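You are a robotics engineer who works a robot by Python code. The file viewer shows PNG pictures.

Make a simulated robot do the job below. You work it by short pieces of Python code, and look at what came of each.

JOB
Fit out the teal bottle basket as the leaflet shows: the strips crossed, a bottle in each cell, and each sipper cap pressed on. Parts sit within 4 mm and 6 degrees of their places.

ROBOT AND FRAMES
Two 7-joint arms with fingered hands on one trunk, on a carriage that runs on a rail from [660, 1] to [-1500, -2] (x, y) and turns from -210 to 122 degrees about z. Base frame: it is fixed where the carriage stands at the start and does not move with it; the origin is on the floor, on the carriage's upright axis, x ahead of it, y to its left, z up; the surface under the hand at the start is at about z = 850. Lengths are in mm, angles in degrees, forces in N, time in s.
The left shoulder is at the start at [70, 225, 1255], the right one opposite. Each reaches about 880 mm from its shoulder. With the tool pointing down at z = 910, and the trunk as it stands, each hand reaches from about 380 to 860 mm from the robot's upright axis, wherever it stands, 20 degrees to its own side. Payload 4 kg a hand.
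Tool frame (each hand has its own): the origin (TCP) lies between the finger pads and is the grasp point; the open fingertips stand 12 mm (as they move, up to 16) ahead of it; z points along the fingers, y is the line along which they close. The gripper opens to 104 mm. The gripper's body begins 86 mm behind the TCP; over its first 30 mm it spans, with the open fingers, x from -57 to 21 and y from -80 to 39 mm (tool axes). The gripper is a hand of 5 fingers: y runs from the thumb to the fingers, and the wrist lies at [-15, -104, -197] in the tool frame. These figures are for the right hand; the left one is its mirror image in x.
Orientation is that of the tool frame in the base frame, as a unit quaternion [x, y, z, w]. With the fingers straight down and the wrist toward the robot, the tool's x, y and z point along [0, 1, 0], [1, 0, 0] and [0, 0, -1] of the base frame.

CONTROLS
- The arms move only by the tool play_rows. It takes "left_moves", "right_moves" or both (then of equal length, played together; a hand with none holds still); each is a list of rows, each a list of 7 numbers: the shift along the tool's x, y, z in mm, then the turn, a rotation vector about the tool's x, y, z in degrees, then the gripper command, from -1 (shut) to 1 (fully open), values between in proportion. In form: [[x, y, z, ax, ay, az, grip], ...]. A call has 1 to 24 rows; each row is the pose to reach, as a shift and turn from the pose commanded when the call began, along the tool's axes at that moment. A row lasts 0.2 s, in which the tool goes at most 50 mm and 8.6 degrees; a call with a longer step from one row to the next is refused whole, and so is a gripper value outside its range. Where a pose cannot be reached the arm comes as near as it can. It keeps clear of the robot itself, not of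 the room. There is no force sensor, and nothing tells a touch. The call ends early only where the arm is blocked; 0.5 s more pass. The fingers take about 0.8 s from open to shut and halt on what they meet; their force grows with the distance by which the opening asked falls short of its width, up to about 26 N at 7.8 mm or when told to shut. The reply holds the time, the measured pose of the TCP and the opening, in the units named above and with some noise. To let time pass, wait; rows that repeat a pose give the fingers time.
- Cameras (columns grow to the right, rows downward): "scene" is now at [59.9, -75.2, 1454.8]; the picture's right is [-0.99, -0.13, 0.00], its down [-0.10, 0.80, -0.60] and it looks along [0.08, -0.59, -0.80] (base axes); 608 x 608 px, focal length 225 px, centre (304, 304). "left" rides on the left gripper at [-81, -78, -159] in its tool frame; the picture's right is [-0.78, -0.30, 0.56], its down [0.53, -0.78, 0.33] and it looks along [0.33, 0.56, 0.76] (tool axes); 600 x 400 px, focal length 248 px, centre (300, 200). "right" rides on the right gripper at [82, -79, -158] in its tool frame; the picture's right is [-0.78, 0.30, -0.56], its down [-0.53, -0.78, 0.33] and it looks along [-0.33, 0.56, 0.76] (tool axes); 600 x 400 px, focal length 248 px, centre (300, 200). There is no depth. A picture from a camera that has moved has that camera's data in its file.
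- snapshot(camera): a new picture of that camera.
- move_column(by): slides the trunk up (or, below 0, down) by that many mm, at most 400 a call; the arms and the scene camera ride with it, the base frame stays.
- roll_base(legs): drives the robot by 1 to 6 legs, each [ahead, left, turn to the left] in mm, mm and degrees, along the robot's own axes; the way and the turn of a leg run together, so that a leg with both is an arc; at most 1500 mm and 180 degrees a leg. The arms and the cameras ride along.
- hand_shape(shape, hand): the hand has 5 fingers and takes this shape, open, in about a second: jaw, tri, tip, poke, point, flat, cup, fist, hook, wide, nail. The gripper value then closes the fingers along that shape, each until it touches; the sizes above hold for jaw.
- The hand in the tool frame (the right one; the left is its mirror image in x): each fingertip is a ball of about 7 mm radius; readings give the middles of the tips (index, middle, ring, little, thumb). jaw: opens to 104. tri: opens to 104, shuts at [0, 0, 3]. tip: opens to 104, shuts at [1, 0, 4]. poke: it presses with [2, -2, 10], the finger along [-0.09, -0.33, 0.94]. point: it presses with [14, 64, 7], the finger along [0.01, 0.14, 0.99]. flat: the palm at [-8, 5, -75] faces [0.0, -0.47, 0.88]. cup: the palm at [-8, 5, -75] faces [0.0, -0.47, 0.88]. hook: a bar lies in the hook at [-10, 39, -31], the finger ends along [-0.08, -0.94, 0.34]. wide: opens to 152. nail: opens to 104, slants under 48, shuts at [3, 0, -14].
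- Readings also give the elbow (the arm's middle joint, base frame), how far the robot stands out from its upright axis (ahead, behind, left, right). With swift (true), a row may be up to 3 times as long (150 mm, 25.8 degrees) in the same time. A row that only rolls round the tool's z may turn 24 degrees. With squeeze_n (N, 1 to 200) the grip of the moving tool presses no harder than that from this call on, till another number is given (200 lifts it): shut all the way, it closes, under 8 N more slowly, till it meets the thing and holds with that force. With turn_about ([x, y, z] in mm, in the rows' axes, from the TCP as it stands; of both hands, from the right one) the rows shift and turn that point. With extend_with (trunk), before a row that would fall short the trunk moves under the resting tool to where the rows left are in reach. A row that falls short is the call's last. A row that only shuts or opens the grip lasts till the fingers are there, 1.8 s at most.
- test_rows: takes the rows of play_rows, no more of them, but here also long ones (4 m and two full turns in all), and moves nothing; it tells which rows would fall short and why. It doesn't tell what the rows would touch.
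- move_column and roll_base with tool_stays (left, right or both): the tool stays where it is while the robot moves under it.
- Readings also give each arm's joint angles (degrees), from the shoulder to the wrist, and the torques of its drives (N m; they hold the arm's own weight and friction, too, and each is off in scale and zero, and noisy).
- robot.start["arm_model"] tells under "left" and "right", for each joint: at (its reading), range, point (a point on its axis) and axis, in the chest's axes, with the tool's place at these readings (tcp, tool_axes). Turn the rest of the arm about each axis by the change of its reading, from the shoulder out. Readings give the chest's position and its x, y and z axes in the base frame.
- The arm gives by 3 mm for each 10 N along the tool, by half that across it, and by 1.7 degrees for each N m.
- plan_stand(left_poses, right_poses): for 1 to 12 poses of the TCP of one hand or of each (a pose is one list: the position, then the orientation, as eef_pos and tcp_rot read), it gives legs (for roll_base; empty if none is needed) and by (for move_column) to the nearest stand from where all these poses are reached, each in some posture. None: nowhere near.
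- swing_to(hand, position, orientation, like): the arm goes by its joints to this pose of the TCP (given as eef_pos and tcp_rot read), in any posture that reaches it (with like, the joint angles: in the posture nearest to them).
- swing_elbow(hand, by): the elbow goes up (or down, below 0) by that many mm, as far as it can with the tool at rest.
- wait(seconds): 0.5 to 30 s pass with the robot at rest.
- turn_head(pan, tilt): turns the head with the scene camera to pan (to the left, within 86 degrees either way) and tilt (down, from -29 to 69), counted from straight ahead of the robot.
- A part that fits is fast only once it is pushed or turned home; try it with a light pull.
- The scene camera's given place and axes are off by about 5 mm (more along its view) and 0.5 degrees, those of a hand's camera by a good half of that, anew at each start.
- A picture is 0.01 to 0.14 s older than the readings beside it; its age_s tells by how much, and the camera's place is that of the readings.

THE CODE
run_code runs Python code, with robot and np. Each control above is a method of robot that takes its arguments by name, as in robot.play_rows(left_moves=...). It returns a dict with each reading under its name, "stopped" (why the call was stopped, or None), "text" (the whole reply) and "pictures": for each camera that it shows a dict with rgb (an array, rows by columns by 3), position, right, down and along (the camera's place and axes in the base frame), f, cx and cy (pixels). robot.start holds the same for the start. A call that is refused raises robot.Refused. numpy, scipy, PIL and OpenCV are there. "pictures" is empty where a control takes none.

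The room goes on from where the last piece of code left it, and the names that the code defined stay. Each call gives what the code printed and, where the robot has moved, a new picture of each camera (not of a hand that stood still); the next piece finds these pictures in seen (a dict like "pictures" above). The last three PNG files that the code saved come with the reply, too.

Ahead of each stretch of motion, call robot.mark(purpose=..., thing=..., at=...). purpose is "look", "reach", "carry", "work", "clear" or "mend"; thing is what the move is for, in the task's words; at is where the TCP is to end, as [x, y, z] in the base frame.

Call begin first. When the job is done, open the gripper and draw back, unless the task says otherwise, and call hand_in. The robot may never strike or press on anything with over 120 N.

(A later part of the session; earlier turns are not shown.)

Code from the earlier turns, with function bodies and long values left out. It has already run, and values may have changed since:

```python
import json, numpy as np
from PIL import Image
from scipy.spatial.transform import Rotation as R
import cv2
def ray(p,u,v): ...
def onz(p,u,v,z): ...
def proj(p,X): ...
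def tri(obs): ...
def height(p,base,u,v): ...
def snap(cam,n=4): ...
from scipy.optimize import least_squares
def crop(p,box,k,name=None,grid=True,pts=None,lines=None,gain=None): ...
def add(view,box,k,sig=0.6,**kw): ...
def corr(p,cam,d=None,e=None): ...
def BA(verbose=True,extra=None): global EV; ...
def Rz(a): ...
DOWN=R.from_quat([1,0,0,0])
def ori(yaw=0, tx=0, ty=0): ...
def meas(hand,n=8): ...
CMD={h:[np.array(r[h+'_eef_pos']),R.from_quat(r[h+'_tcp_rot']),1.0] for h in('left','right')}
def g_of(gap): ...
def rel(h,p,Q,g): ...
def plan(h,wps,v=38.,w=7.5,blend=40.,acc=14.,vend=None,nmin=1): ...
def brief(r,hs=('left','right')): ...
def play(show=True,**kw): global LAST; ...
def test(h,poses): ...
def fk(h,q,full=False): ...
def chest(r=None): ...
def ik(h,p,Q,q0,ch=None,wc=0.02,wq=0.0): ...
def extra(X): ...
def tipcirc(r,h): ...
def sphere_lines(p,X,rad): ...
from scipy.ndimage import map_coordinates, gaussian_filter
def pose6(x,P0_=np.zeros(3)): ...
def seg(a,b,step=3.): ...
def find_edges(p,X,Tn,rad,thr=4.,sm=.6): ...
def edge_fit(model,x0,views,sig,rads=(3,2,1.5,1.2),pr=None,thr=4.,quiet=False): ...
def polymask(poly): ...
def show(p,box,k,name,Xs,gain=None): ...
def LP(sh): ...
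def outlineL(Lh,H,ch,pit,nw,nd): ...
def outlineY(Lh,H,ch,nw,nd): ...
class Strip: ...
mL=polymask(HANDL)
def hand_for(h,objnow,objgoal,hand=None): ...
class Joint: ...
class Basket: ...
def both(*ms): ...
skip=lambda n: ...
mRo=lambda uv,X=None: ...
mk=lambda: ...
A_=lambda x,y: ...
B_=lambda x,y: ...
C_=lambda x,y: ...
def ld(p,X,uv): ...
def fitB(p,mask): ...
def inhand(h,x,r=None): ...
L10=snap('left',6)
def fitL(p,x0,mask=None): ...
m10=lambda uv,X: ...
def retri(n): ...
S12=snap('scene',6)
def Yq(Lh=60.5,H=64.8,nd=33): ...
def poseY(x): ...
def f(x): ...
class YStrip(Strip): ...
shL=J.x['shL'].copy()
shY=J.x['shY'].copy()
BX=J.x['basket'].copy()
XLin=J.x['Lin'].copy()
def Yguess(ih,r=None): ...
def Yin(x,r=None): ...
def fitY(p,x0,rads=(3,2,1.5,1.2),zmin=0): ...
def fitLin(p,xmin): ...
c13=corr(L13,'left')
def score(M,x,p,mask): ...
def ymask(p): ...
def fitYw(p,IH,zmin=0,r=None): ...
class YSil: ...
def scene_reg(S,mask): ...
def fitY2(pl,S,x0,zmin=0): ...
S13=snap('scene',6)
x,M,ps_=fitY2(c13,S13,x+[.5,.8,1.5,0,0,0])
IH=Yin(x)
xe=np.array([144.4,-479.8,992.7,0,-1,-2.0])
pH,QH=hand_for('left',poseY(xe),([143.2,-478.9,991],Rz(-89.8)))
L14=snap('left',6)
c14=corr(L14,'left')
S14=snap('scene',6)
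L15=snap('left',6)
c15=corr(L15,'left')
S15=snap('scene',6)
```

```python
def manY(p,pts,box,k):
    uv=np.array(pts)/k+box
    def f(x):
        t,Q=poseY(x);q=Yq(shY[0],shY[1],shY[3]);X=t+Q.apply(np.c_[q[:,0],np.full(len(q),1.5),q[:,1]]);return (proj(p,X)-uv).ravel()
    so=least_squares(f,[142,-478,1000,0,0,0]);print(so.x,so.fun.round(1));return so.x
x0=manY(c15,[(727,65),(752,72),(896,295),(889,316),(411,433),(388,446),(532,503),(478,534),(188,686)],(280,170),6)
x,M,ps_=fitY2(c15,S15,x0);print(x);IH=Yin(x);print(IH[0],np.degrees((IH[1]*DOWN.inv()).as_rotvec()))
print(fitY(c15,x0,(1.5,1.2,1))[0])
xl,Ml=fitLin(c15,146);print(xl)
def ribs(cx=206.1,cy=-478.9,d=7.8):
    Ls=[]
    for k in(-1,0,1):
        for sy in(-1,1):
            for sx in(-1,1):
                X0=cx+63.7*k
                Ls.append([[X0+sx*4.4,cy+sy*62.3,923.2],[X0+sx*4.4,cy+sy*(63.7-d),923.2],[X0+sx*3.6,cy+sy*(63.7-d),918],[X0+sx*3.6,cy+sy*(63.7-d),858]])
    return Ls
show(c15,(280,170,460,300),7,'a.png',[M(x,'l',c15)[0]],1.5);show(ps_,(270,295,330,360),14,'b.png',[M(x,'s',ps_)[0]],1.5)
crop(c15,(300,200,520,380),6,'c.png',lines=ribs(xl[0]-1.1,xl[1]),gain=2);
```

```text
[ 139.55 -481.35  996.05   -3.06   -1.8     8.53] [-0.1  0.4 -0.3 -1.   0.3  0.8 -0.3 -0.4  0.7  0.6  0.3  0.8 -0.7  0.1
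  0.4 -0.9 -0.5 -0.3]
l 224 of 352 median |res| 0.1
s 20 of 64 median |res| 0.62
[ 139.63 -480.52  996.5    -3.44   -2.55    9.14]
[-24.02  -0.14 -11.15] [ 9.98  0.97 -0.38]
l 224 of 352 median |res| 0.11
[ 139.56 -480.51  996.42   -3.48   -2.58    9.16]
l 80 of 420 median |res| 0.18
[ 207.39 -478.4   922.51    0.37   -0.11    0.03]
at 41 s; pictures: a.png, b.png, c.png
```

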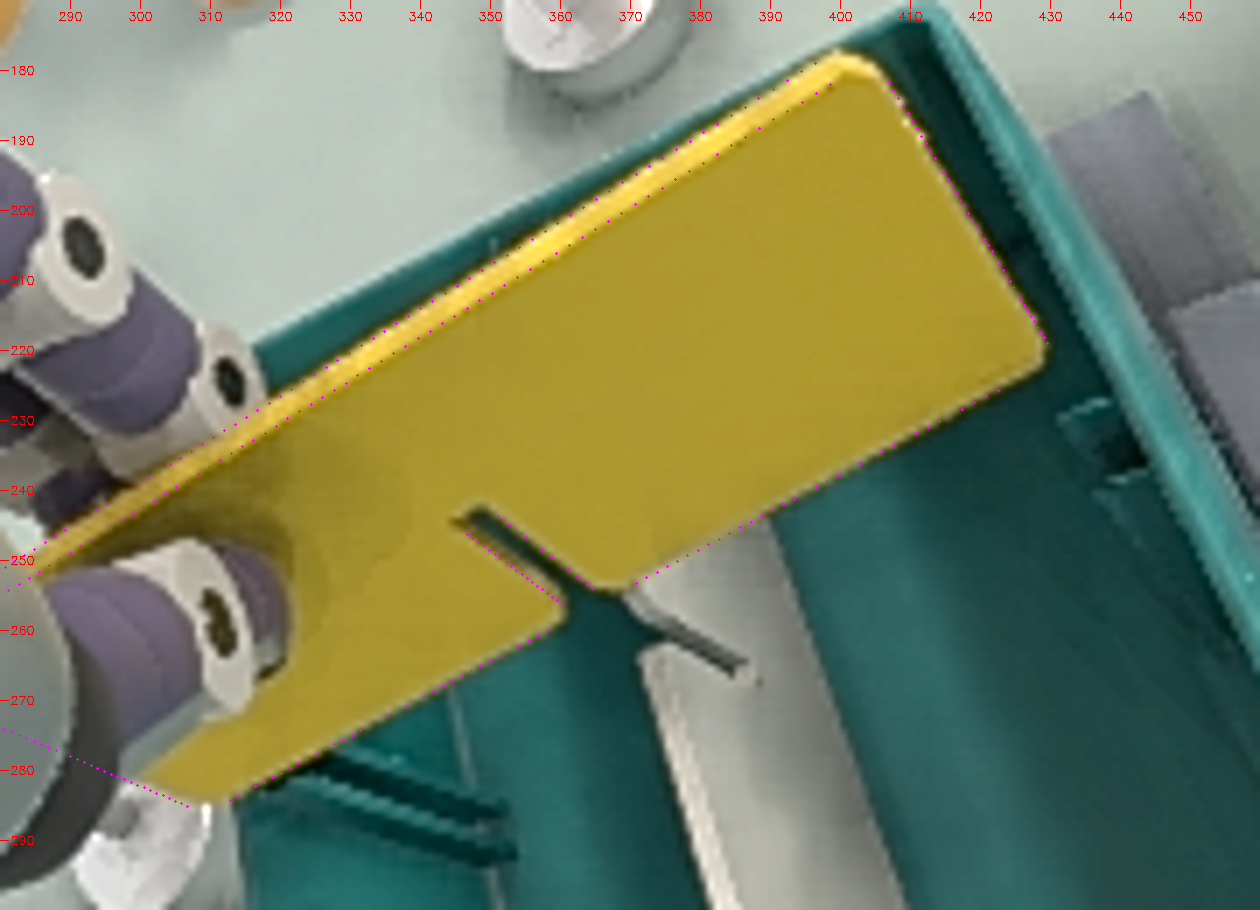

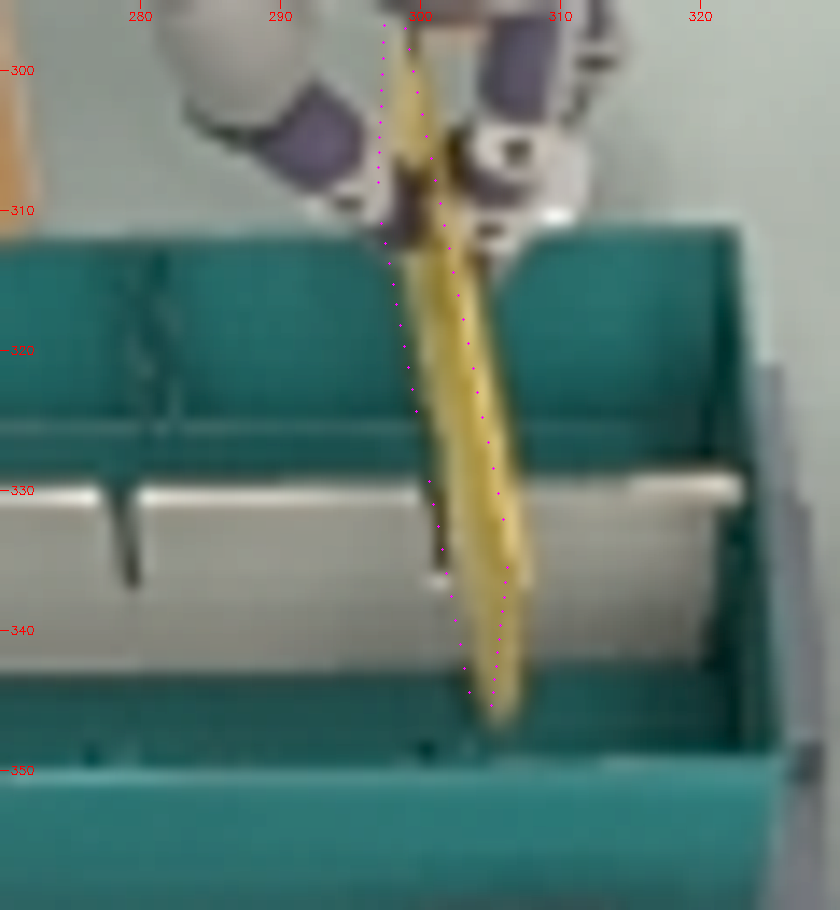

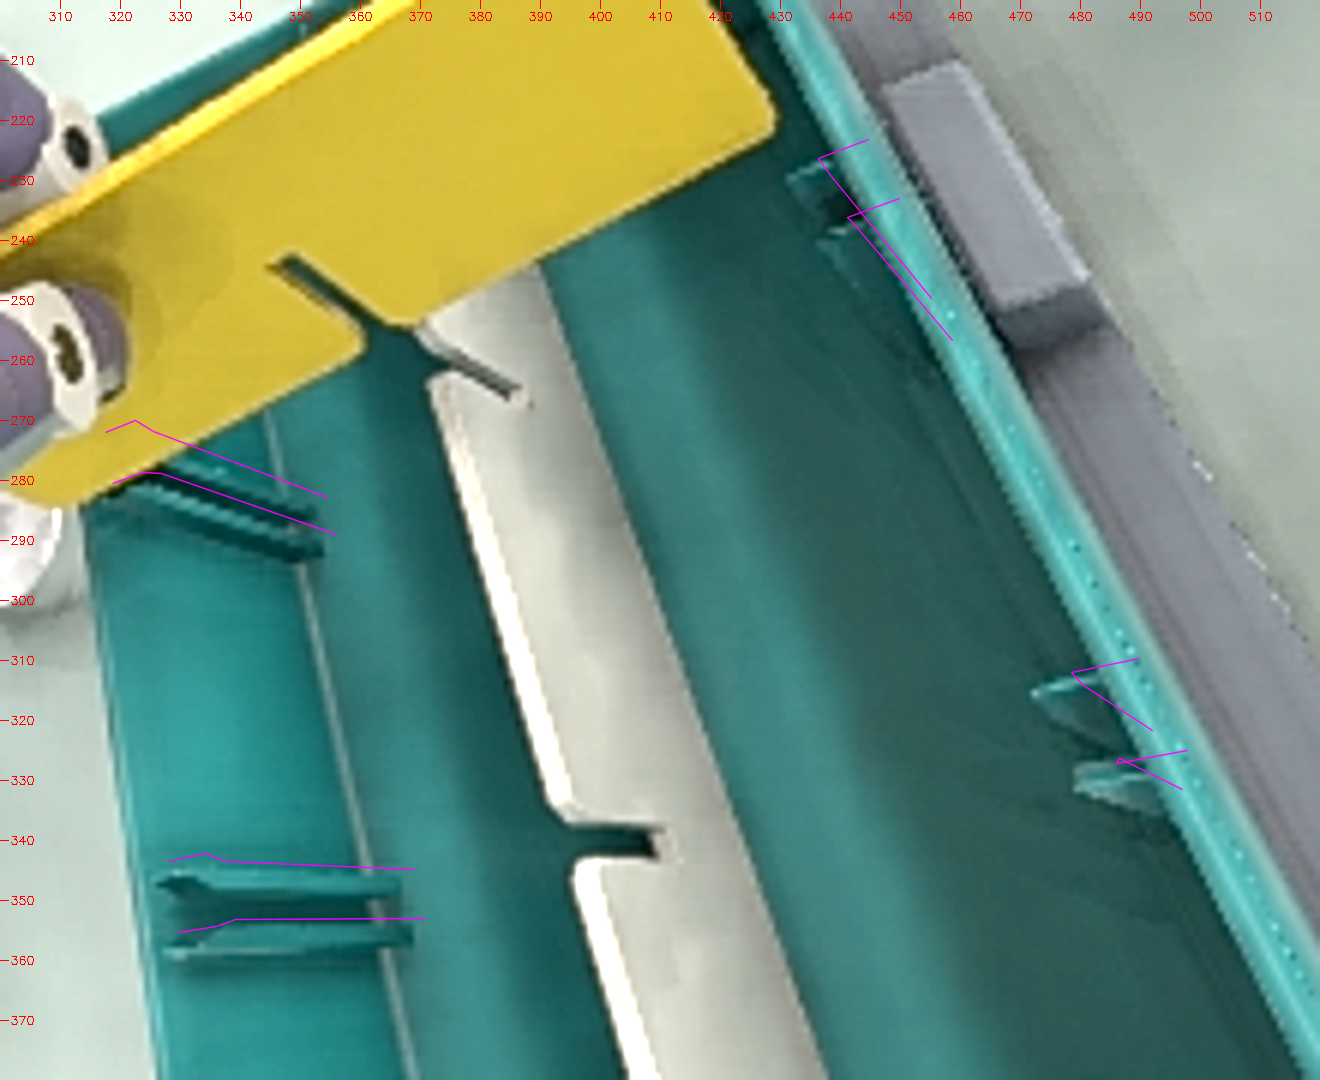

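```python
def Lout(x):
    t,Q=pose6(x);o=outlineL(shL[0],shL[1],2,shL[2],shL[3],shL[4]);o=np.vstack([o,o[:1]]);return [t+Q.apply(np.c_[o[:,0],np.full(len(o),1.55),o[:,1]])]
def rim(cx=206.1,cy=-479.6,z=925.3): return [[[cx+a*127.6,cy+b*63.6,z] for a,b in((1,1),(1,-1),(-1,-1),(-1,1),(1,1))]]
crop(c13,(300,160,520,380),5,'a.png',lines=ribs()+Lout(XLin)+rim(),gain=2);
crop(c15,(300,160,520,380),5,'b.png',lines=ribs()+Lout(XLin)+rim(),gain=2);
crop(corr(L10,'left'),(240,60,600,380),3,'c.png',lines=ribs()+Lout(XLin)+rim(),gain=2);
for S in(S12,S13,S14,S15): print(scene_reg(S,lambda uv,X:(abs(uv[:,0]-302)>7)&(uv[:,1]>322))[1],S['position'])
```

```text
[ 0.63 -0.38  0.01] [ 129.3 -129.3 1459.2]
[ 0.33 -0.38  0.05] [ 129.5 -129.3 1459.2]
[ 1.66 -0.82  0.07] [ 129.4 -126.2 1459.6]
[ 0.82 -1.   -0.03] [ 129.4 -129.5 1459.1]
at 41 s; pictures: a.png, b.png, c.png
```

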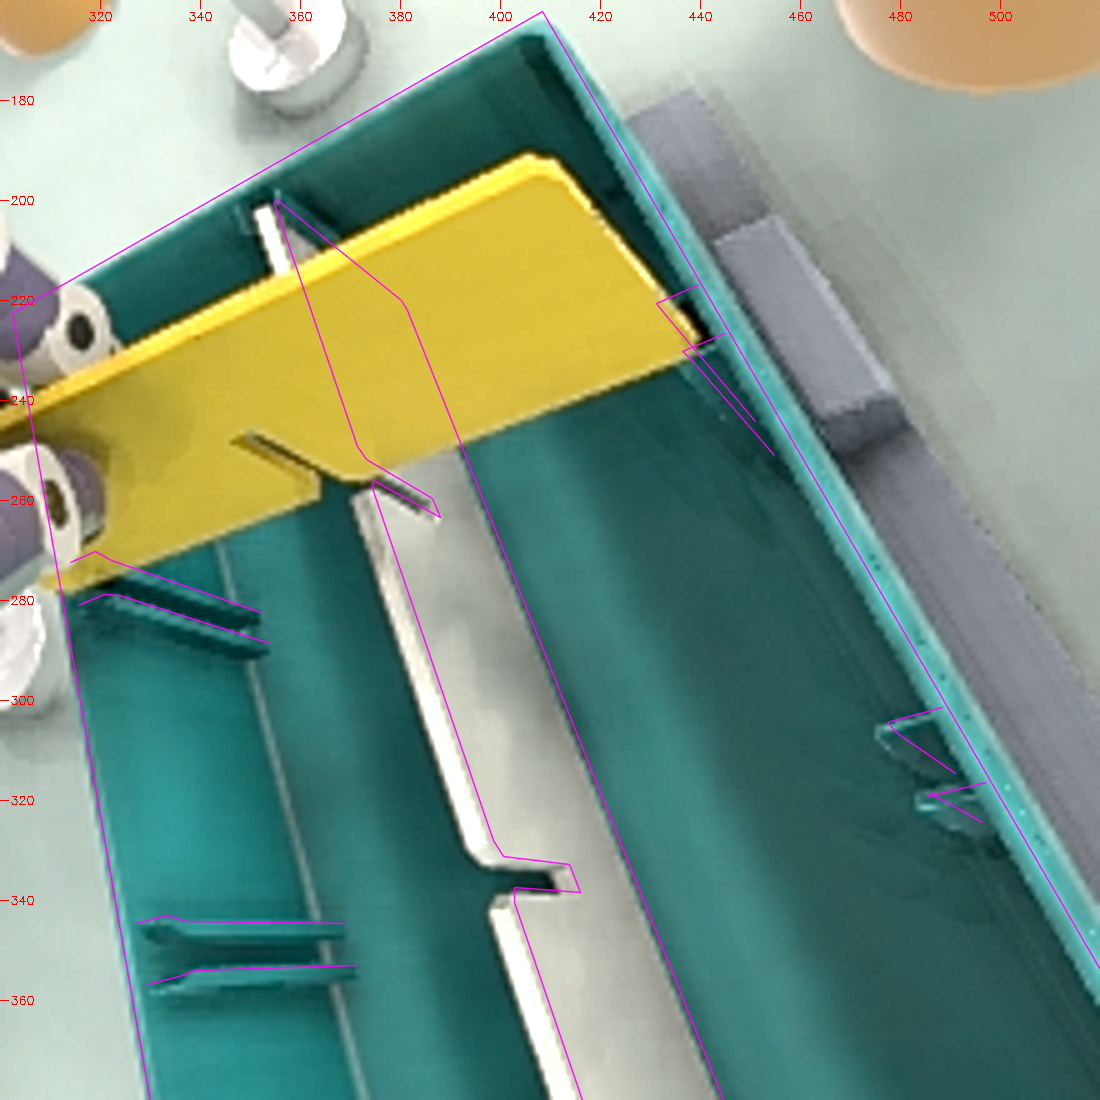

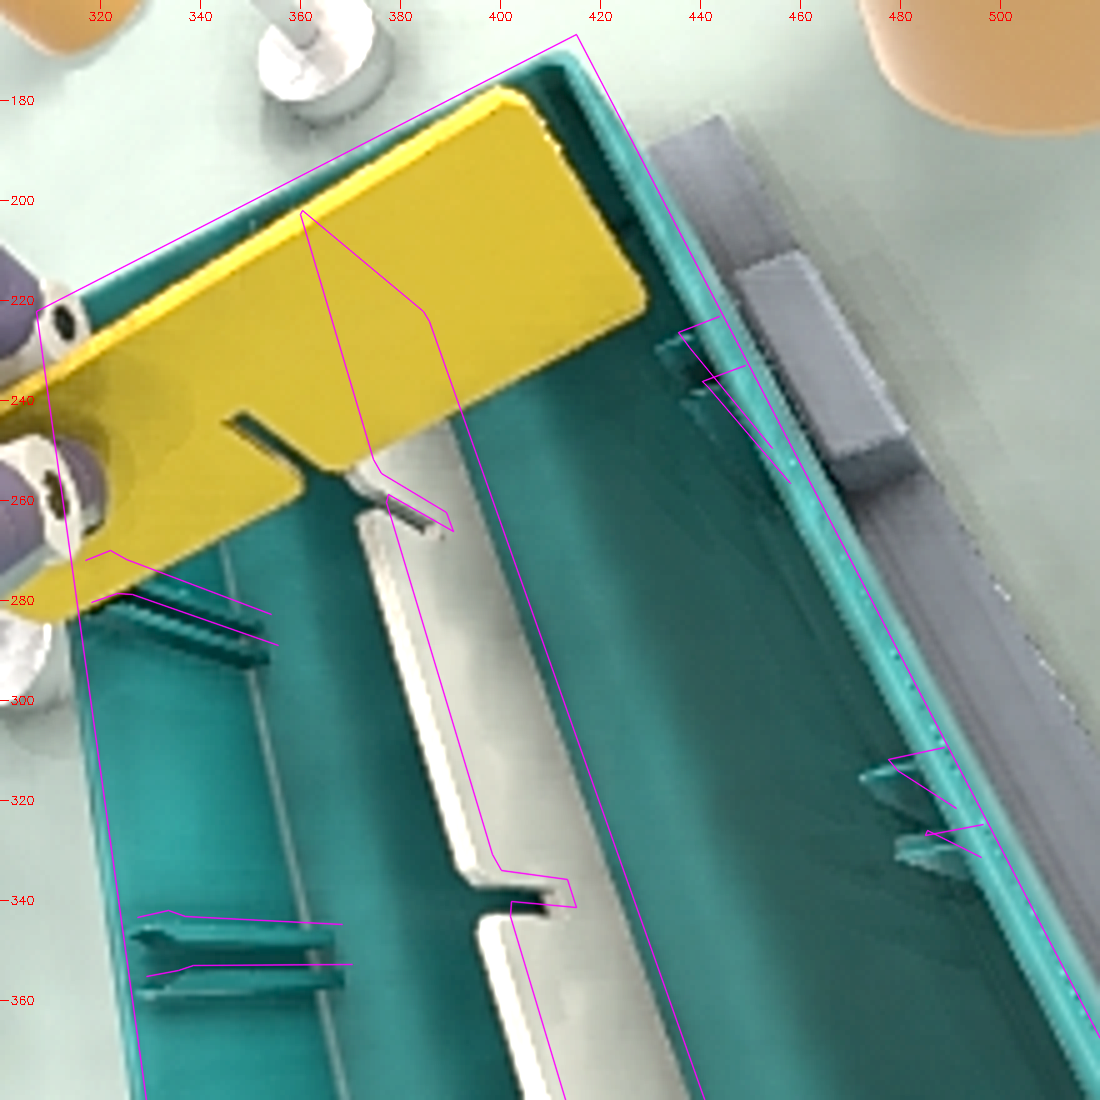

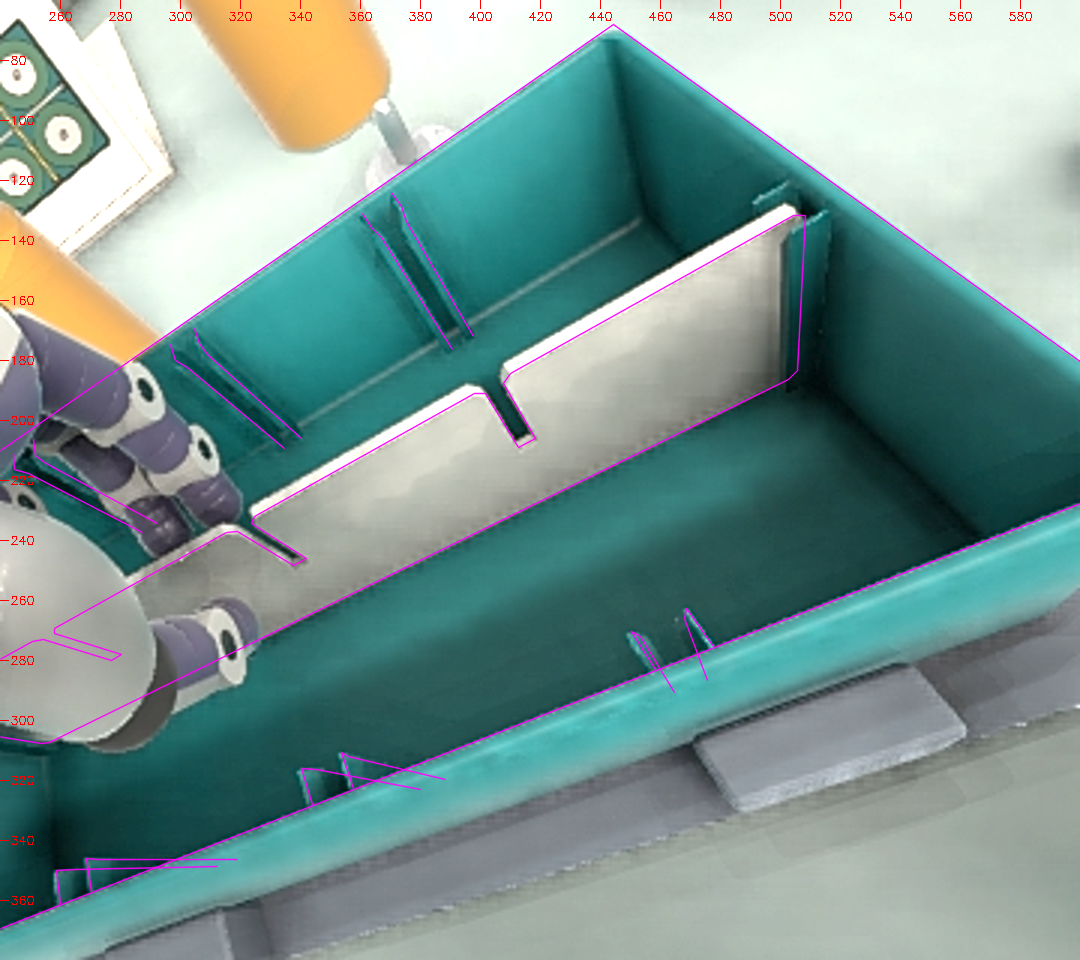

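```python
def regL(p,xmin,ymask_=True):
    """long strip's pose as seen in this left picture (coarse search, then edges)"""
    M=Strip(lambda x:(outlineL(shL[0],shL[1],2,shL[2],shL[3],shL[4]),shL[5]))
    ym=cv2.dilate(ymask(p).astype(np.uint8),np.ones((7,7)))>0
    def mk_(uv,X):
        u=np.clip(uv.astype(int),0,[599,399]);return ~ym[u[:,1],u[:,0]]&(X[:,0]>xmin)&(X[:,0]<322)&mL(uv,X)
    X,Tn=M(XLin,'l',p);ok=mk_(proj(p,X),X);X=X[ok];Tn=Tn[ok]
    im=gaussian_filter(p['rgb'].astype(float).mean(2),.8);gy,gx=np.gradient(im)
    t=proj(p,X+Tn*.5)-proj(p,X);t/=np.linalg.norm(t,axis=1)[:,None];w=np.where(abs(Tn[:,2])>.5,4,1)
    best=(-1,)
    for dx in np.arange(-5,5.1,.5):
        for dy in np.arange(-5,5.1,.5):
            uv=proj(p,X+[dx,dy,0])-.5;c=[uv[:,1],uv[:,0]]
            sc=(w*np.sqrt(abs(map_coordinates(gx,c,order=1)*t[:,1]-map_coordinates(gy,c,order=1)*t[:,0]))).sum()
            if sc>best[0]: best=(sc,dx,dy)
    x0=XLin+[best[1],best[2],0,0,0,0]
    return edge_fit(M,x0,{'l':(p,mk_,1)},[3,3,.3,.5,.05,.5],rads=(1.5,1.2,1)),M
xl,Ml=regL(c15,146);print(xl)
crop(c15,(300,160,520,380),5,'b.png',lines=ribs(xl[0]-1.1,xl[1])+Lout(xl),gain=2);
```

```text
l 154 of 420 median |res| 0.12
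[ 208.37 -481.48  922.39    0.1    -0.11    0.38]
at 41 s; pictures: b.png
```

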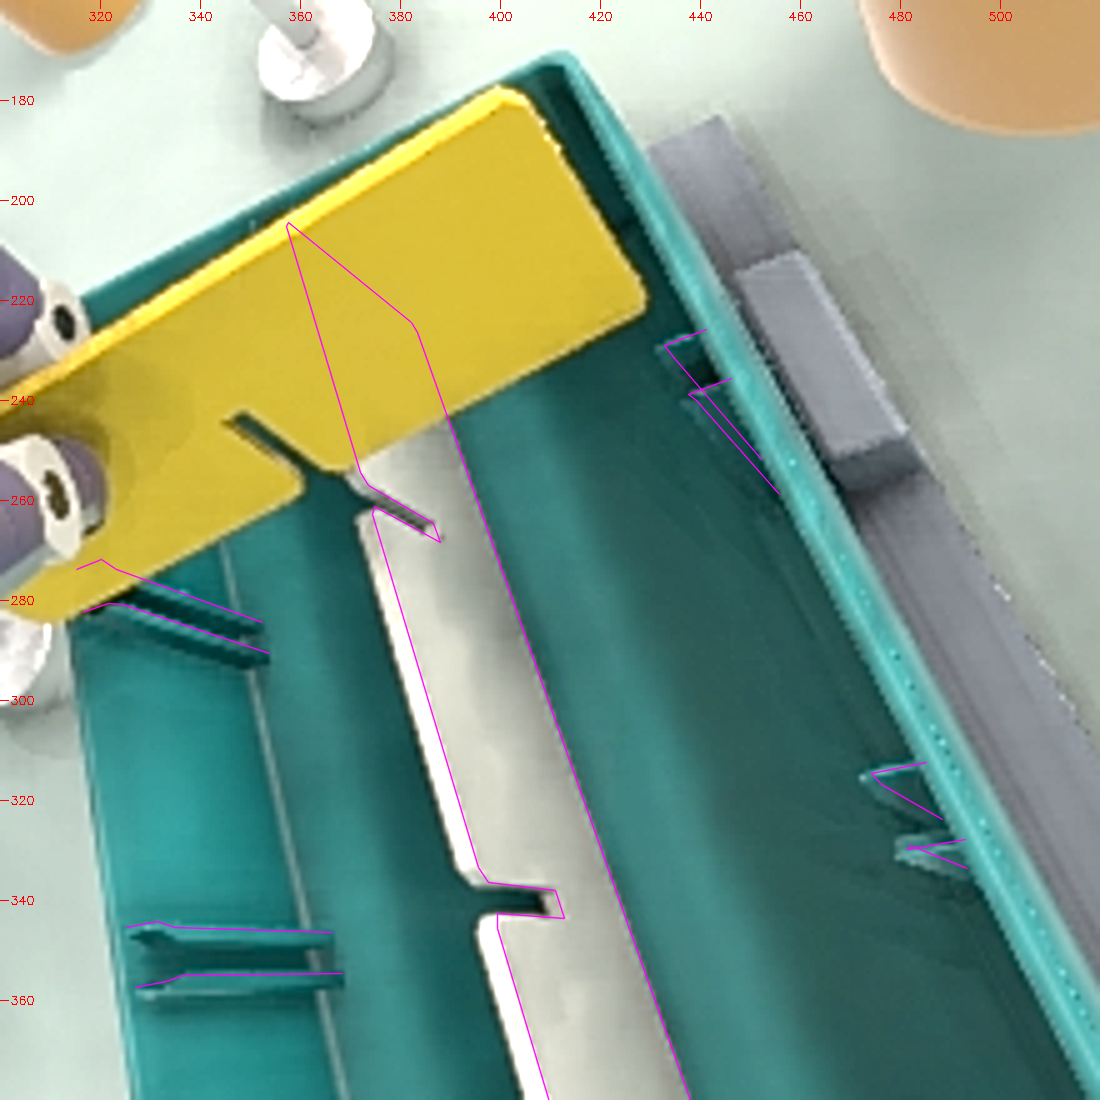

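```python
def Ytarget(xl,k,z):
    t,Q=pose6(xl);g=t+Q.apply([k*shL[2],0,0]);return np.array([g[0]-.1,g[1]-.1,z]),Rz(-90+xl[5]*.7)
def lookY(k,IH,name='a.png',n=5):
    L=snap('left',n);c=corr(L,'left');x,M=fitYw(c,IH)
    Ms=YSil();x=edge_fit(Ms,x,{'l':(c,mL,1)},[3,3,3,5,5,5],rads=(1.5,1.2,1.),quiet=True)
    xl,_=regL(c,207+k*63.7+3);IH2=Yin(x);tg,Qg=Ytarget(xl,k,x[2]);t,Q=poseY(x)
    B=t+Q.apply([[-shY[0],0,-shY[1]],[0,0,-shY[1]],[shY[0],0,-shY[1]]]);G=tg+Qg.apply([[-shY[0],0,-shY[1]],[0,0,-shY[1]],[shY[0],0,-shY[1]]])
    print('Y',x,'\nL',xl,'\nin hand',IH2[0],np.degrees((IH2[1]*DOWN.inv()).as_rotvec()),'\nlower edge off (near,mid,far)',(B-G).round(1).tolist(),'z',B[1,2].round(1))
    a=crop(c,(280,160,490,310),6,None,gain=1.6,lines=ribs(xl[0]-.4,xl[1]))
    for q in (proj(c,Ms(x,'l',c)[0])-[280,160])*6: cv2.circle(a,(int(round(q[0])),int(round(q[1]))),1,(255,0,0),-1)
    Image.fromarray(a).save(name)
    return x,xl,IH2
pH,QH=hand_for('left',poseY(x),Ytarget(xl,-1,993))
robot.mark(purpose="carry",thing="first yellow strip",at=pH.tolist())
r=play(left=plan('left',[(pH,QH,None,14)],nmin=3))
x,xl,IH=lookY(-1,IH);crop(snap('scene'),(270,295,330,360),14,'b.png',gain=1.5);
```

```text
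5 rows
t 41.9 stopped: None
left [143.8, -506.3, 979.6] err [ 2.  -0.8 -0.8] rot err [-0.  -0.1  0.3] gap 0.0 
  q [49.1, 29.2, -49.5, 97.2, 85.7, -71.8, -39.4] tq [15.33, 0.95, 6.39, 3.78, 0.72, 0.48, -0.01] 
  tips [[-9.2, 4.9, 4.3], [8.6, 4.7, 3.7], [-0.1, -6.2, 1.3]] elbow [505.8, -312.7, 1067.7] chest [131.1, -0.2, 1255.4]
["left joints allow a turn about the tool's z of: [150.0, -180.0]"]
l 221 of 350 median |res| 0.08
l 143 of 430 median |res| 0.02
Y [ 143.03 -481.11  992.79    0.18   -0.03    0.14] 
L [ 207.21 -481.07  922.49    0.35   -0.11    0.1 ] 
in hand [-25.38   2.99 -12.51] [10.09  0.65 -0.07] 
lower edge off (near,mid,far) [[-0.4, 0.4, 0.2], [-0.4, 0.4, 0.0], [-0.3, 0.4, -0.2]] z 927.9
at 42 s; pictures: scene, left, a.png, b.png
```

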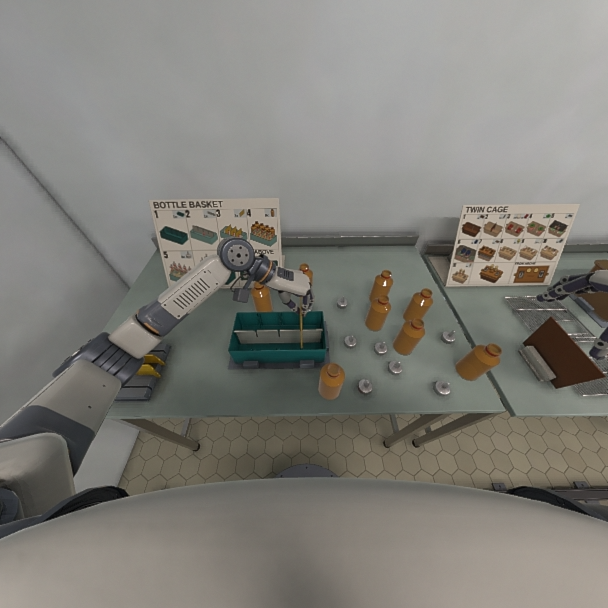

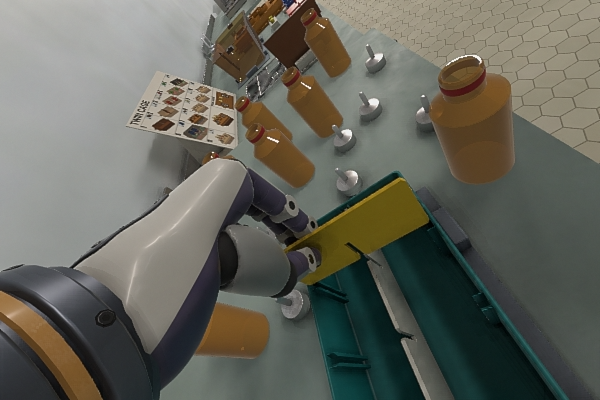

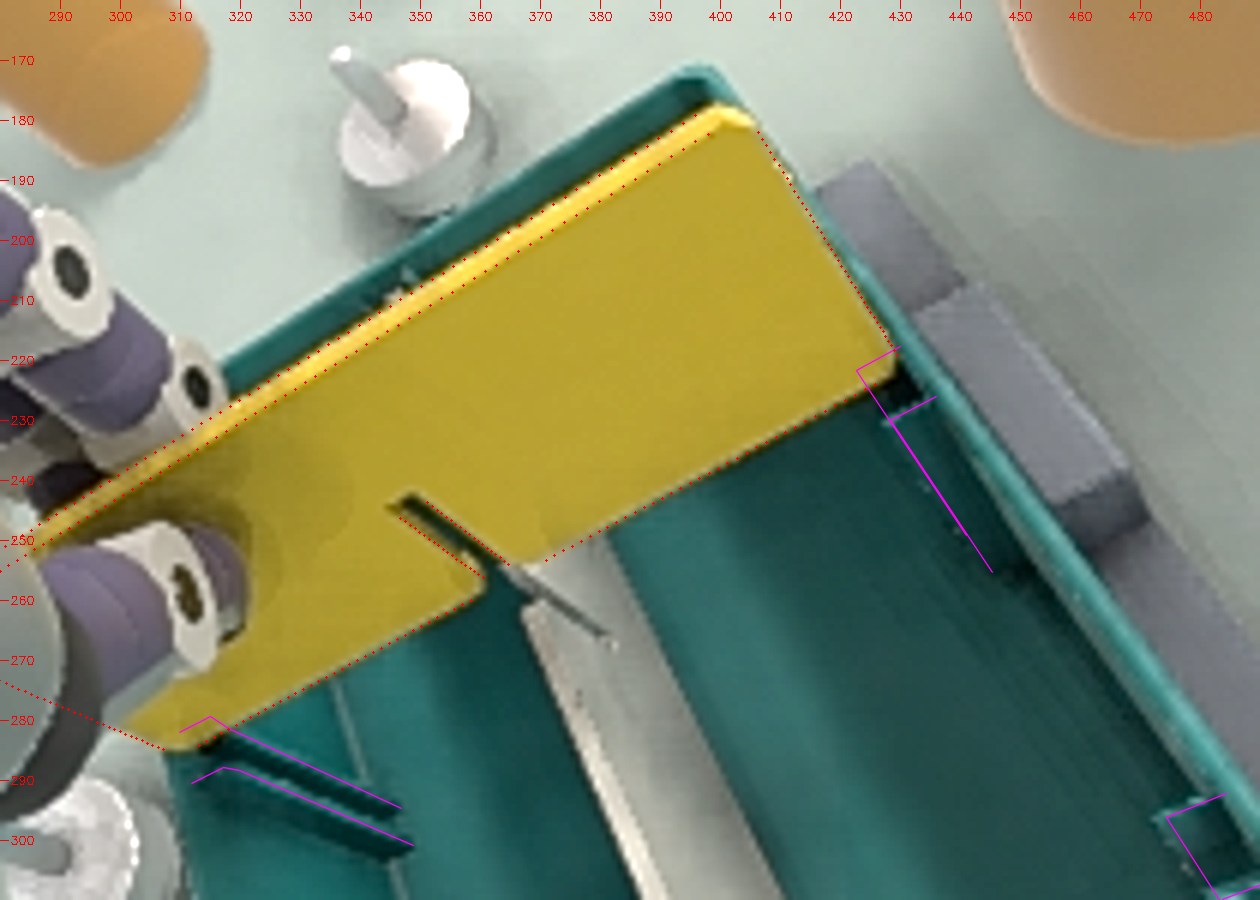

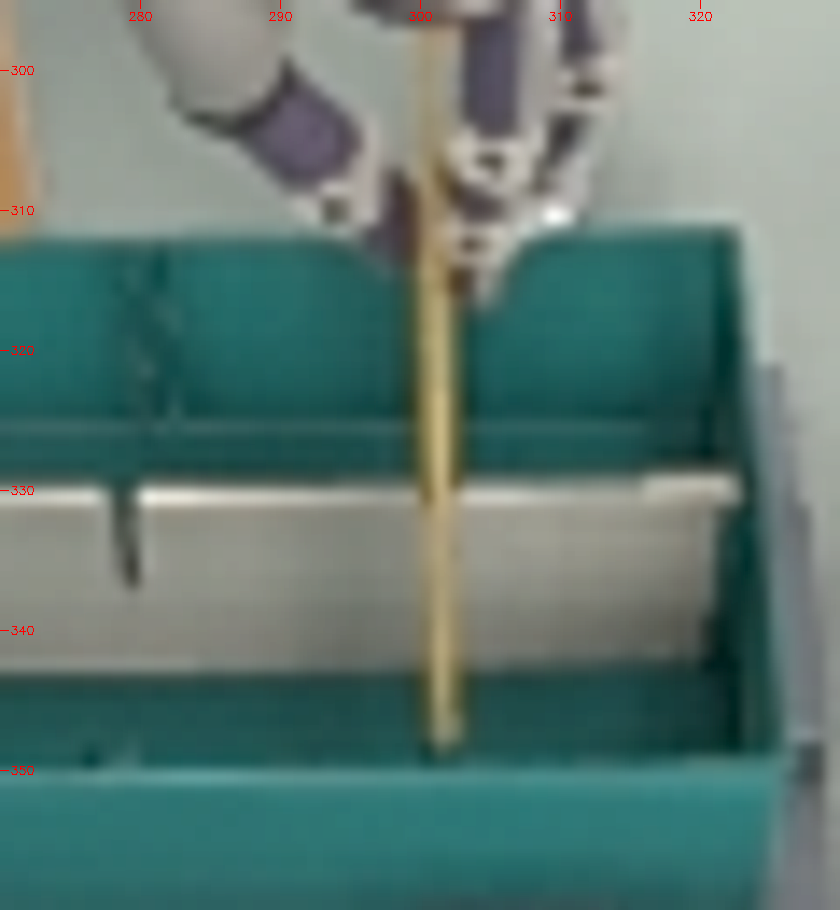

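```python
r=play(left=plan('left',[(CMD['left'][0]+[.5,-.3,-13],None,None,6)]))
x,xl,IH=lookY(-1,IH);crop(snap('scene'),(270,295,330,360),14,'b.png',gain=1.5);
```

```text
3 rows
t 42.9 stopped: None
left [143.0, -504.5, 966.6] err [ 0.7  1.3 -0.8] rot err [-0.  -0.1  0.3] gap 0.0 
  q [47.9, 29.2, -49.9, 96.5, 85.1, -70.8, -40.7] tq [14.62, 1.12, 6.12, 3.99, 0.62, 0.57, 0.0] 
  tips [[-8.7, 4.3, 4.4], [8.6, 4.7, 3.7], [1.8, -7.5, 3.1]] elbow [504.6, -311.3, 1062.3] chest [131.2, -0.1, 1255.4]
["left joints allow a turn about the tool's z of: [150.0, -120.0]"]
l 215 of 348 median |res| 0.11
l 155 of 456 median |res| 0.11
Y [ 144.93 -480.49  980.44    0.49    0.42    0.27] 
L [ 207.9  -479.34  922.5     0.12   -0.12    0.32] 
in hand [-24.2    0.46 -13.63] [ 9.64  0.35 -0.23] 
lower edge off (near,mid,far) [[0.3, -0.2, 0.5], [0.3, -0.2, 0.0], [0.4, -0.1, -0.5]] z 915.6
at 43 s; pictures: scene, left, a.png, b.png
```

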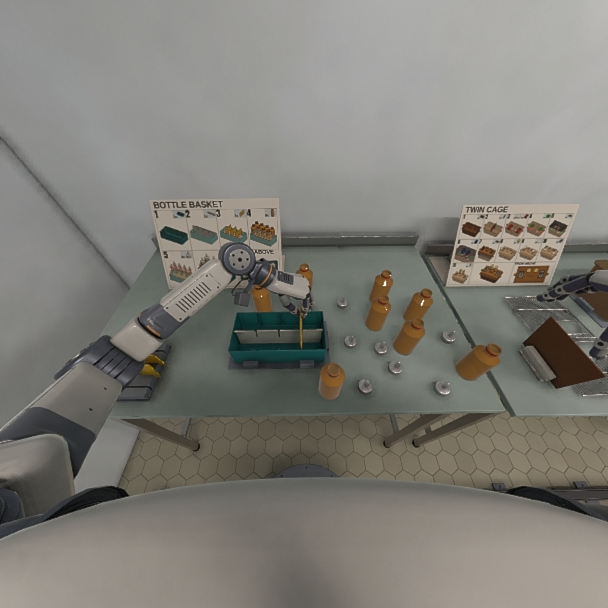

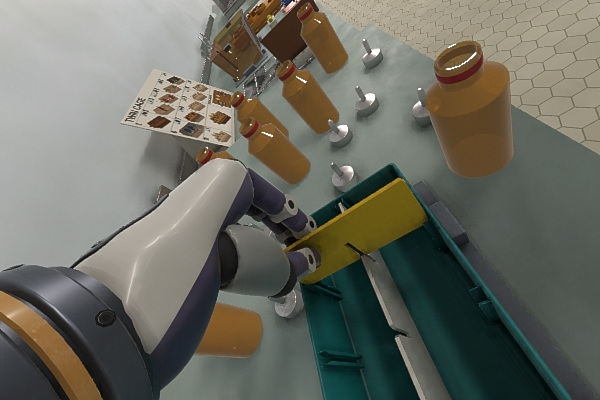

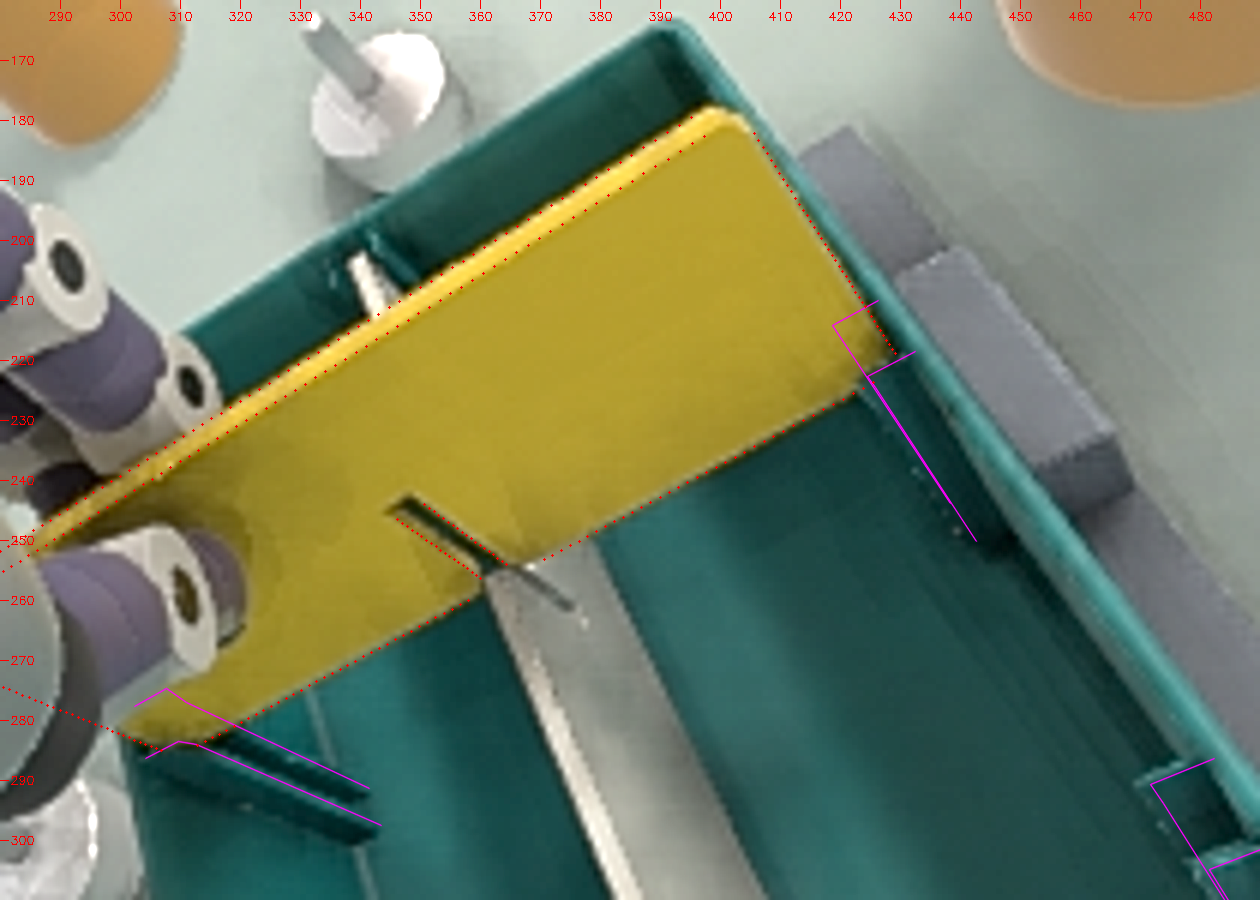

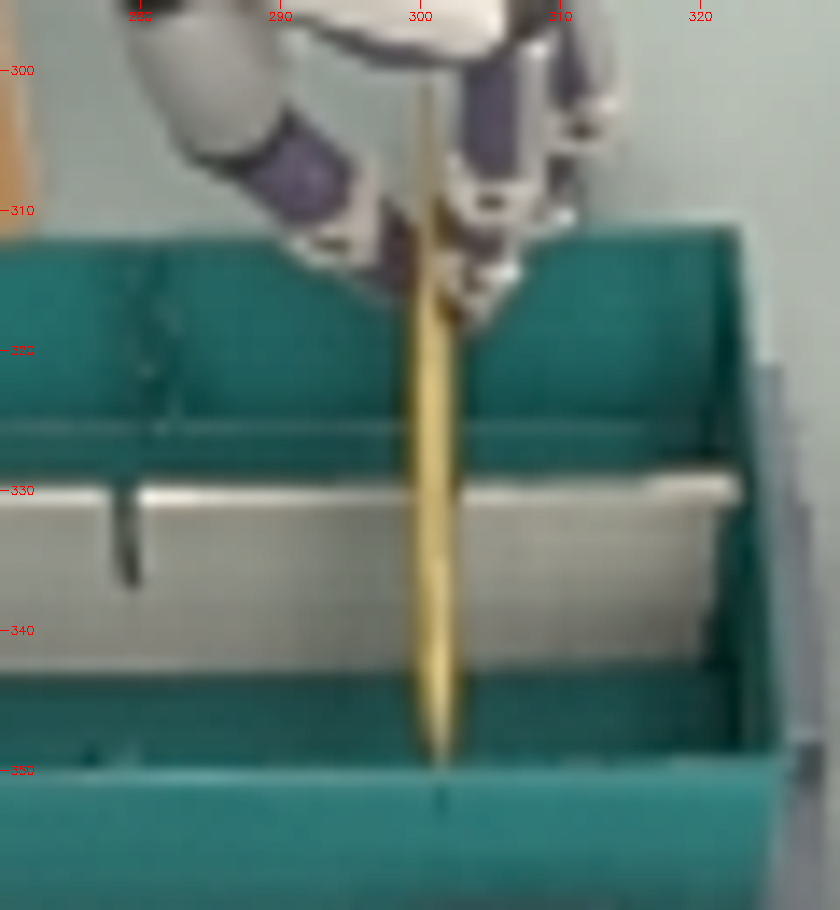

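```python
p0=CMD['left'][0].copy();dz=x[2]-922.8
robot.mark(purpose="carry",thing="first yellow strip",at=(p0-[0,0,dz]).tolist())
r=play(left=plan('left',[(p0+[-.3,0,-dz+8],None,None,12),(p0+[-.5,0,-dz],None,None,5)]))
L16=snap('left',5);c16=corr(L16,'left')
x,M=fitY(c16,Yguess(IH),(2,1.5,1.2));print(x)
crop(c16,(260,130,490,310),5,'a.png',gain=1.6);
```

```text
7 rows
t 44.7 stopped: None
left [141.4, -504.8, 910.3] err [-0.4  1.   0.6] rot err [-0.  -0.1  0.3] gap 0.0 
  q [43.1, 28.3, -51.3, 92.3, 83.3, -66.8, -47.0] tq [13.62, 2.44, 5.59, 4.46, 0.57, 0.32, -0.05] 
  tips [[-8.7, 4.3, 4.4], [8.6, 4.7, 3.7], [1.8, -7.5, 3.1]] elbow [497.1, -295.3, 1037.5] chest [131.3, -0.1, 1255.4]
["left joints allow a turn about the tool's z of: [140.0, -130.0]"]
l 158 of 356 median |res| 0.1
[ 141.17 -480.58  922.14   -0.03   -2.03    0.38]
at 45 s; pictures: scene, left, a.png
```

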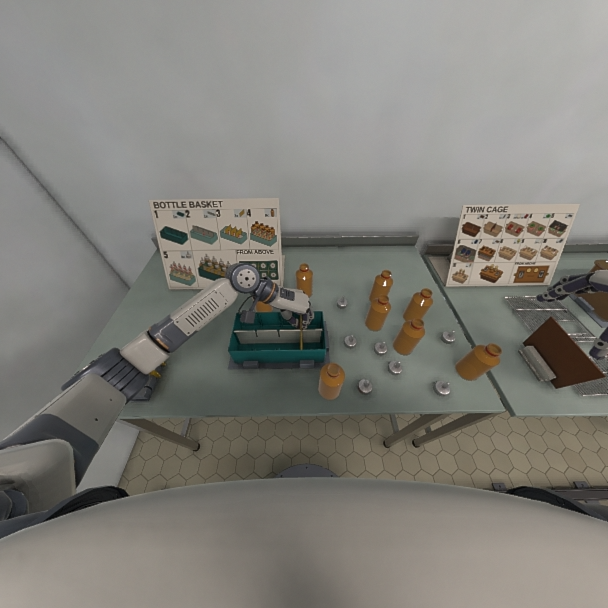

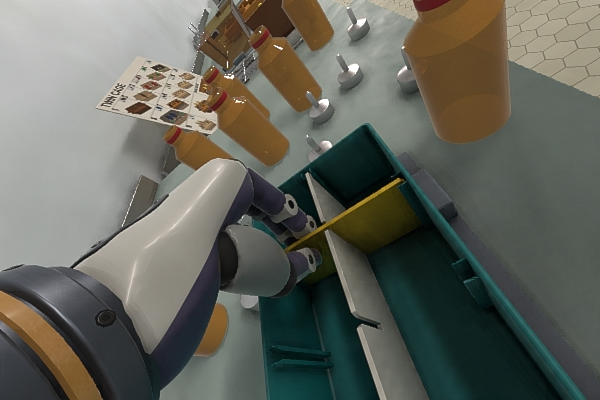

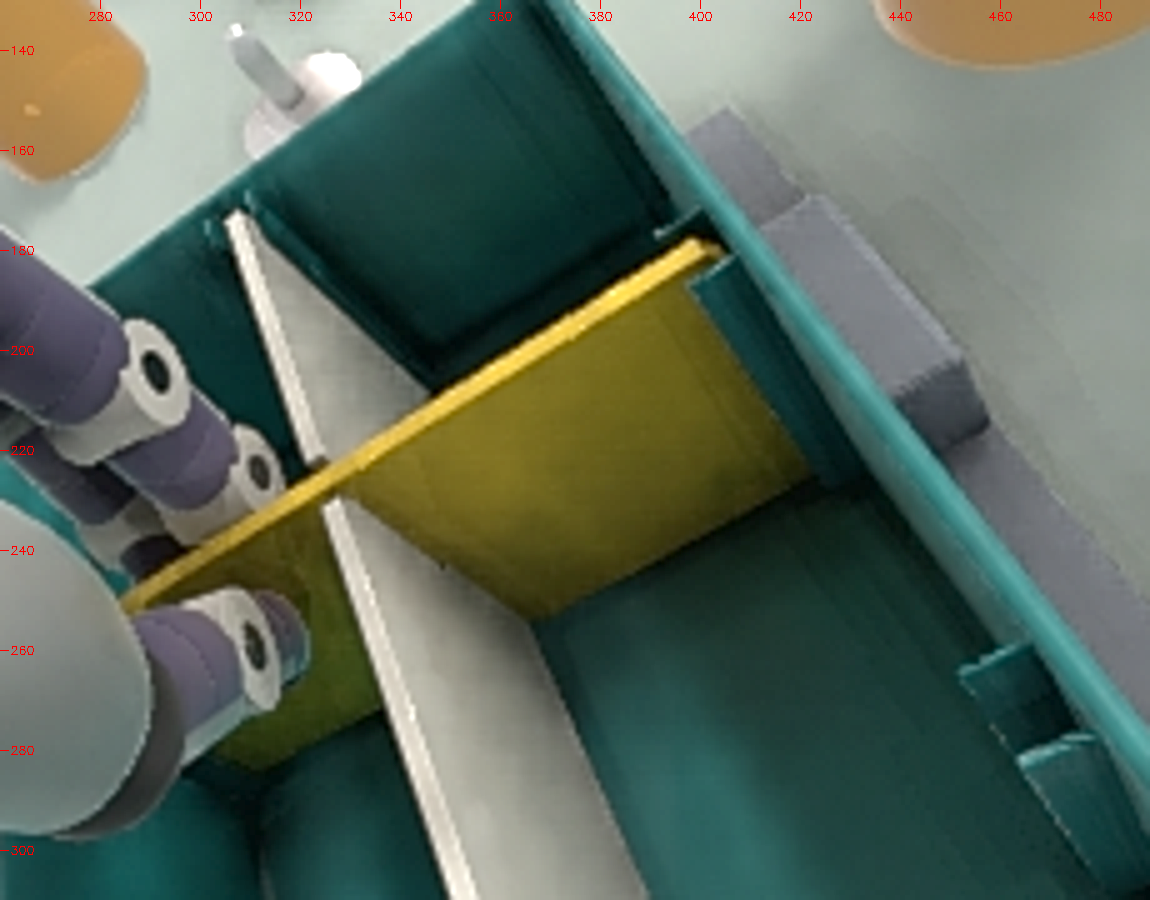

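```python
robot.mark(purpose="clear",thing="first yellow strip",at=(CMD['left'][0]+[0,0,65]).tolist())
r=play(left=[(CMD['left'][0],CMD['left'][1],g_of(14))],show=False)
QY=R.from_rotvec(np.radians([-7,0,0.5]))*DOWN
gp=np.array([610,-374.5,912.5])
robot.mark(purpose="reach",thing="second yellow strip",at=gp.tolist())
p0=CMD['left'][0]
ps=plan('left',[([p0[0],p0[1],985],None,None,25),([gp[0],gp[1],990],QY,None,42),(gp+[0,0,28],None,None,20)],blend=35,w=8)
r=play(left=ps)
L17=snap('left',5);c17=corr(L17,'left')
YS=lambda:Strip(lambda x:(outlineY(shY[0],shY[1],2,shY[2],shY[3]),shY[4]),step=2)
def Yout(x):
    t,Q=pose6(x);o=outlineY(shY[0],shY[1],2,shY[2],shY[3]);o=np.vstack([o,o[:1]]);return [t+Q.apply(np.c_[o[:,0],np.full(len(o),1.5),o[:,1]])]
crop(c17,(250,150,470,330),5,'a.png',lines=Yout([585.3,-376.7,923,0,0,0])+Yout([585.3,-410.7,923,0,0,0]));
```

```text
19 rows
t 50.3 stopped: None
left [608.7, -373.3, 939.8] err [-1.3  1.2 -0.7] rot err [-0.1  0.1 -0. ] gap 14.5 
  q [52.4, 111.0, -90.0, 124.3, 30.6, -16.2, 61.3] tq [1.51, 9.31, 5.78, 0.23, -0.03, 0.4, -0.02] 
  tips [[-9.6, 14.2, 4.3], [8.6, 15.3, 4.5], [1.1, -14.9, 2.3]] elbow [683.2, 4.4, 1317.1] chest [131.7, -0.8, 1252.7]
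["left joints allow a turn about the tool's z of: [300.0, -130.0]"]
at 50 s; pictures: scene, left, a.png
```

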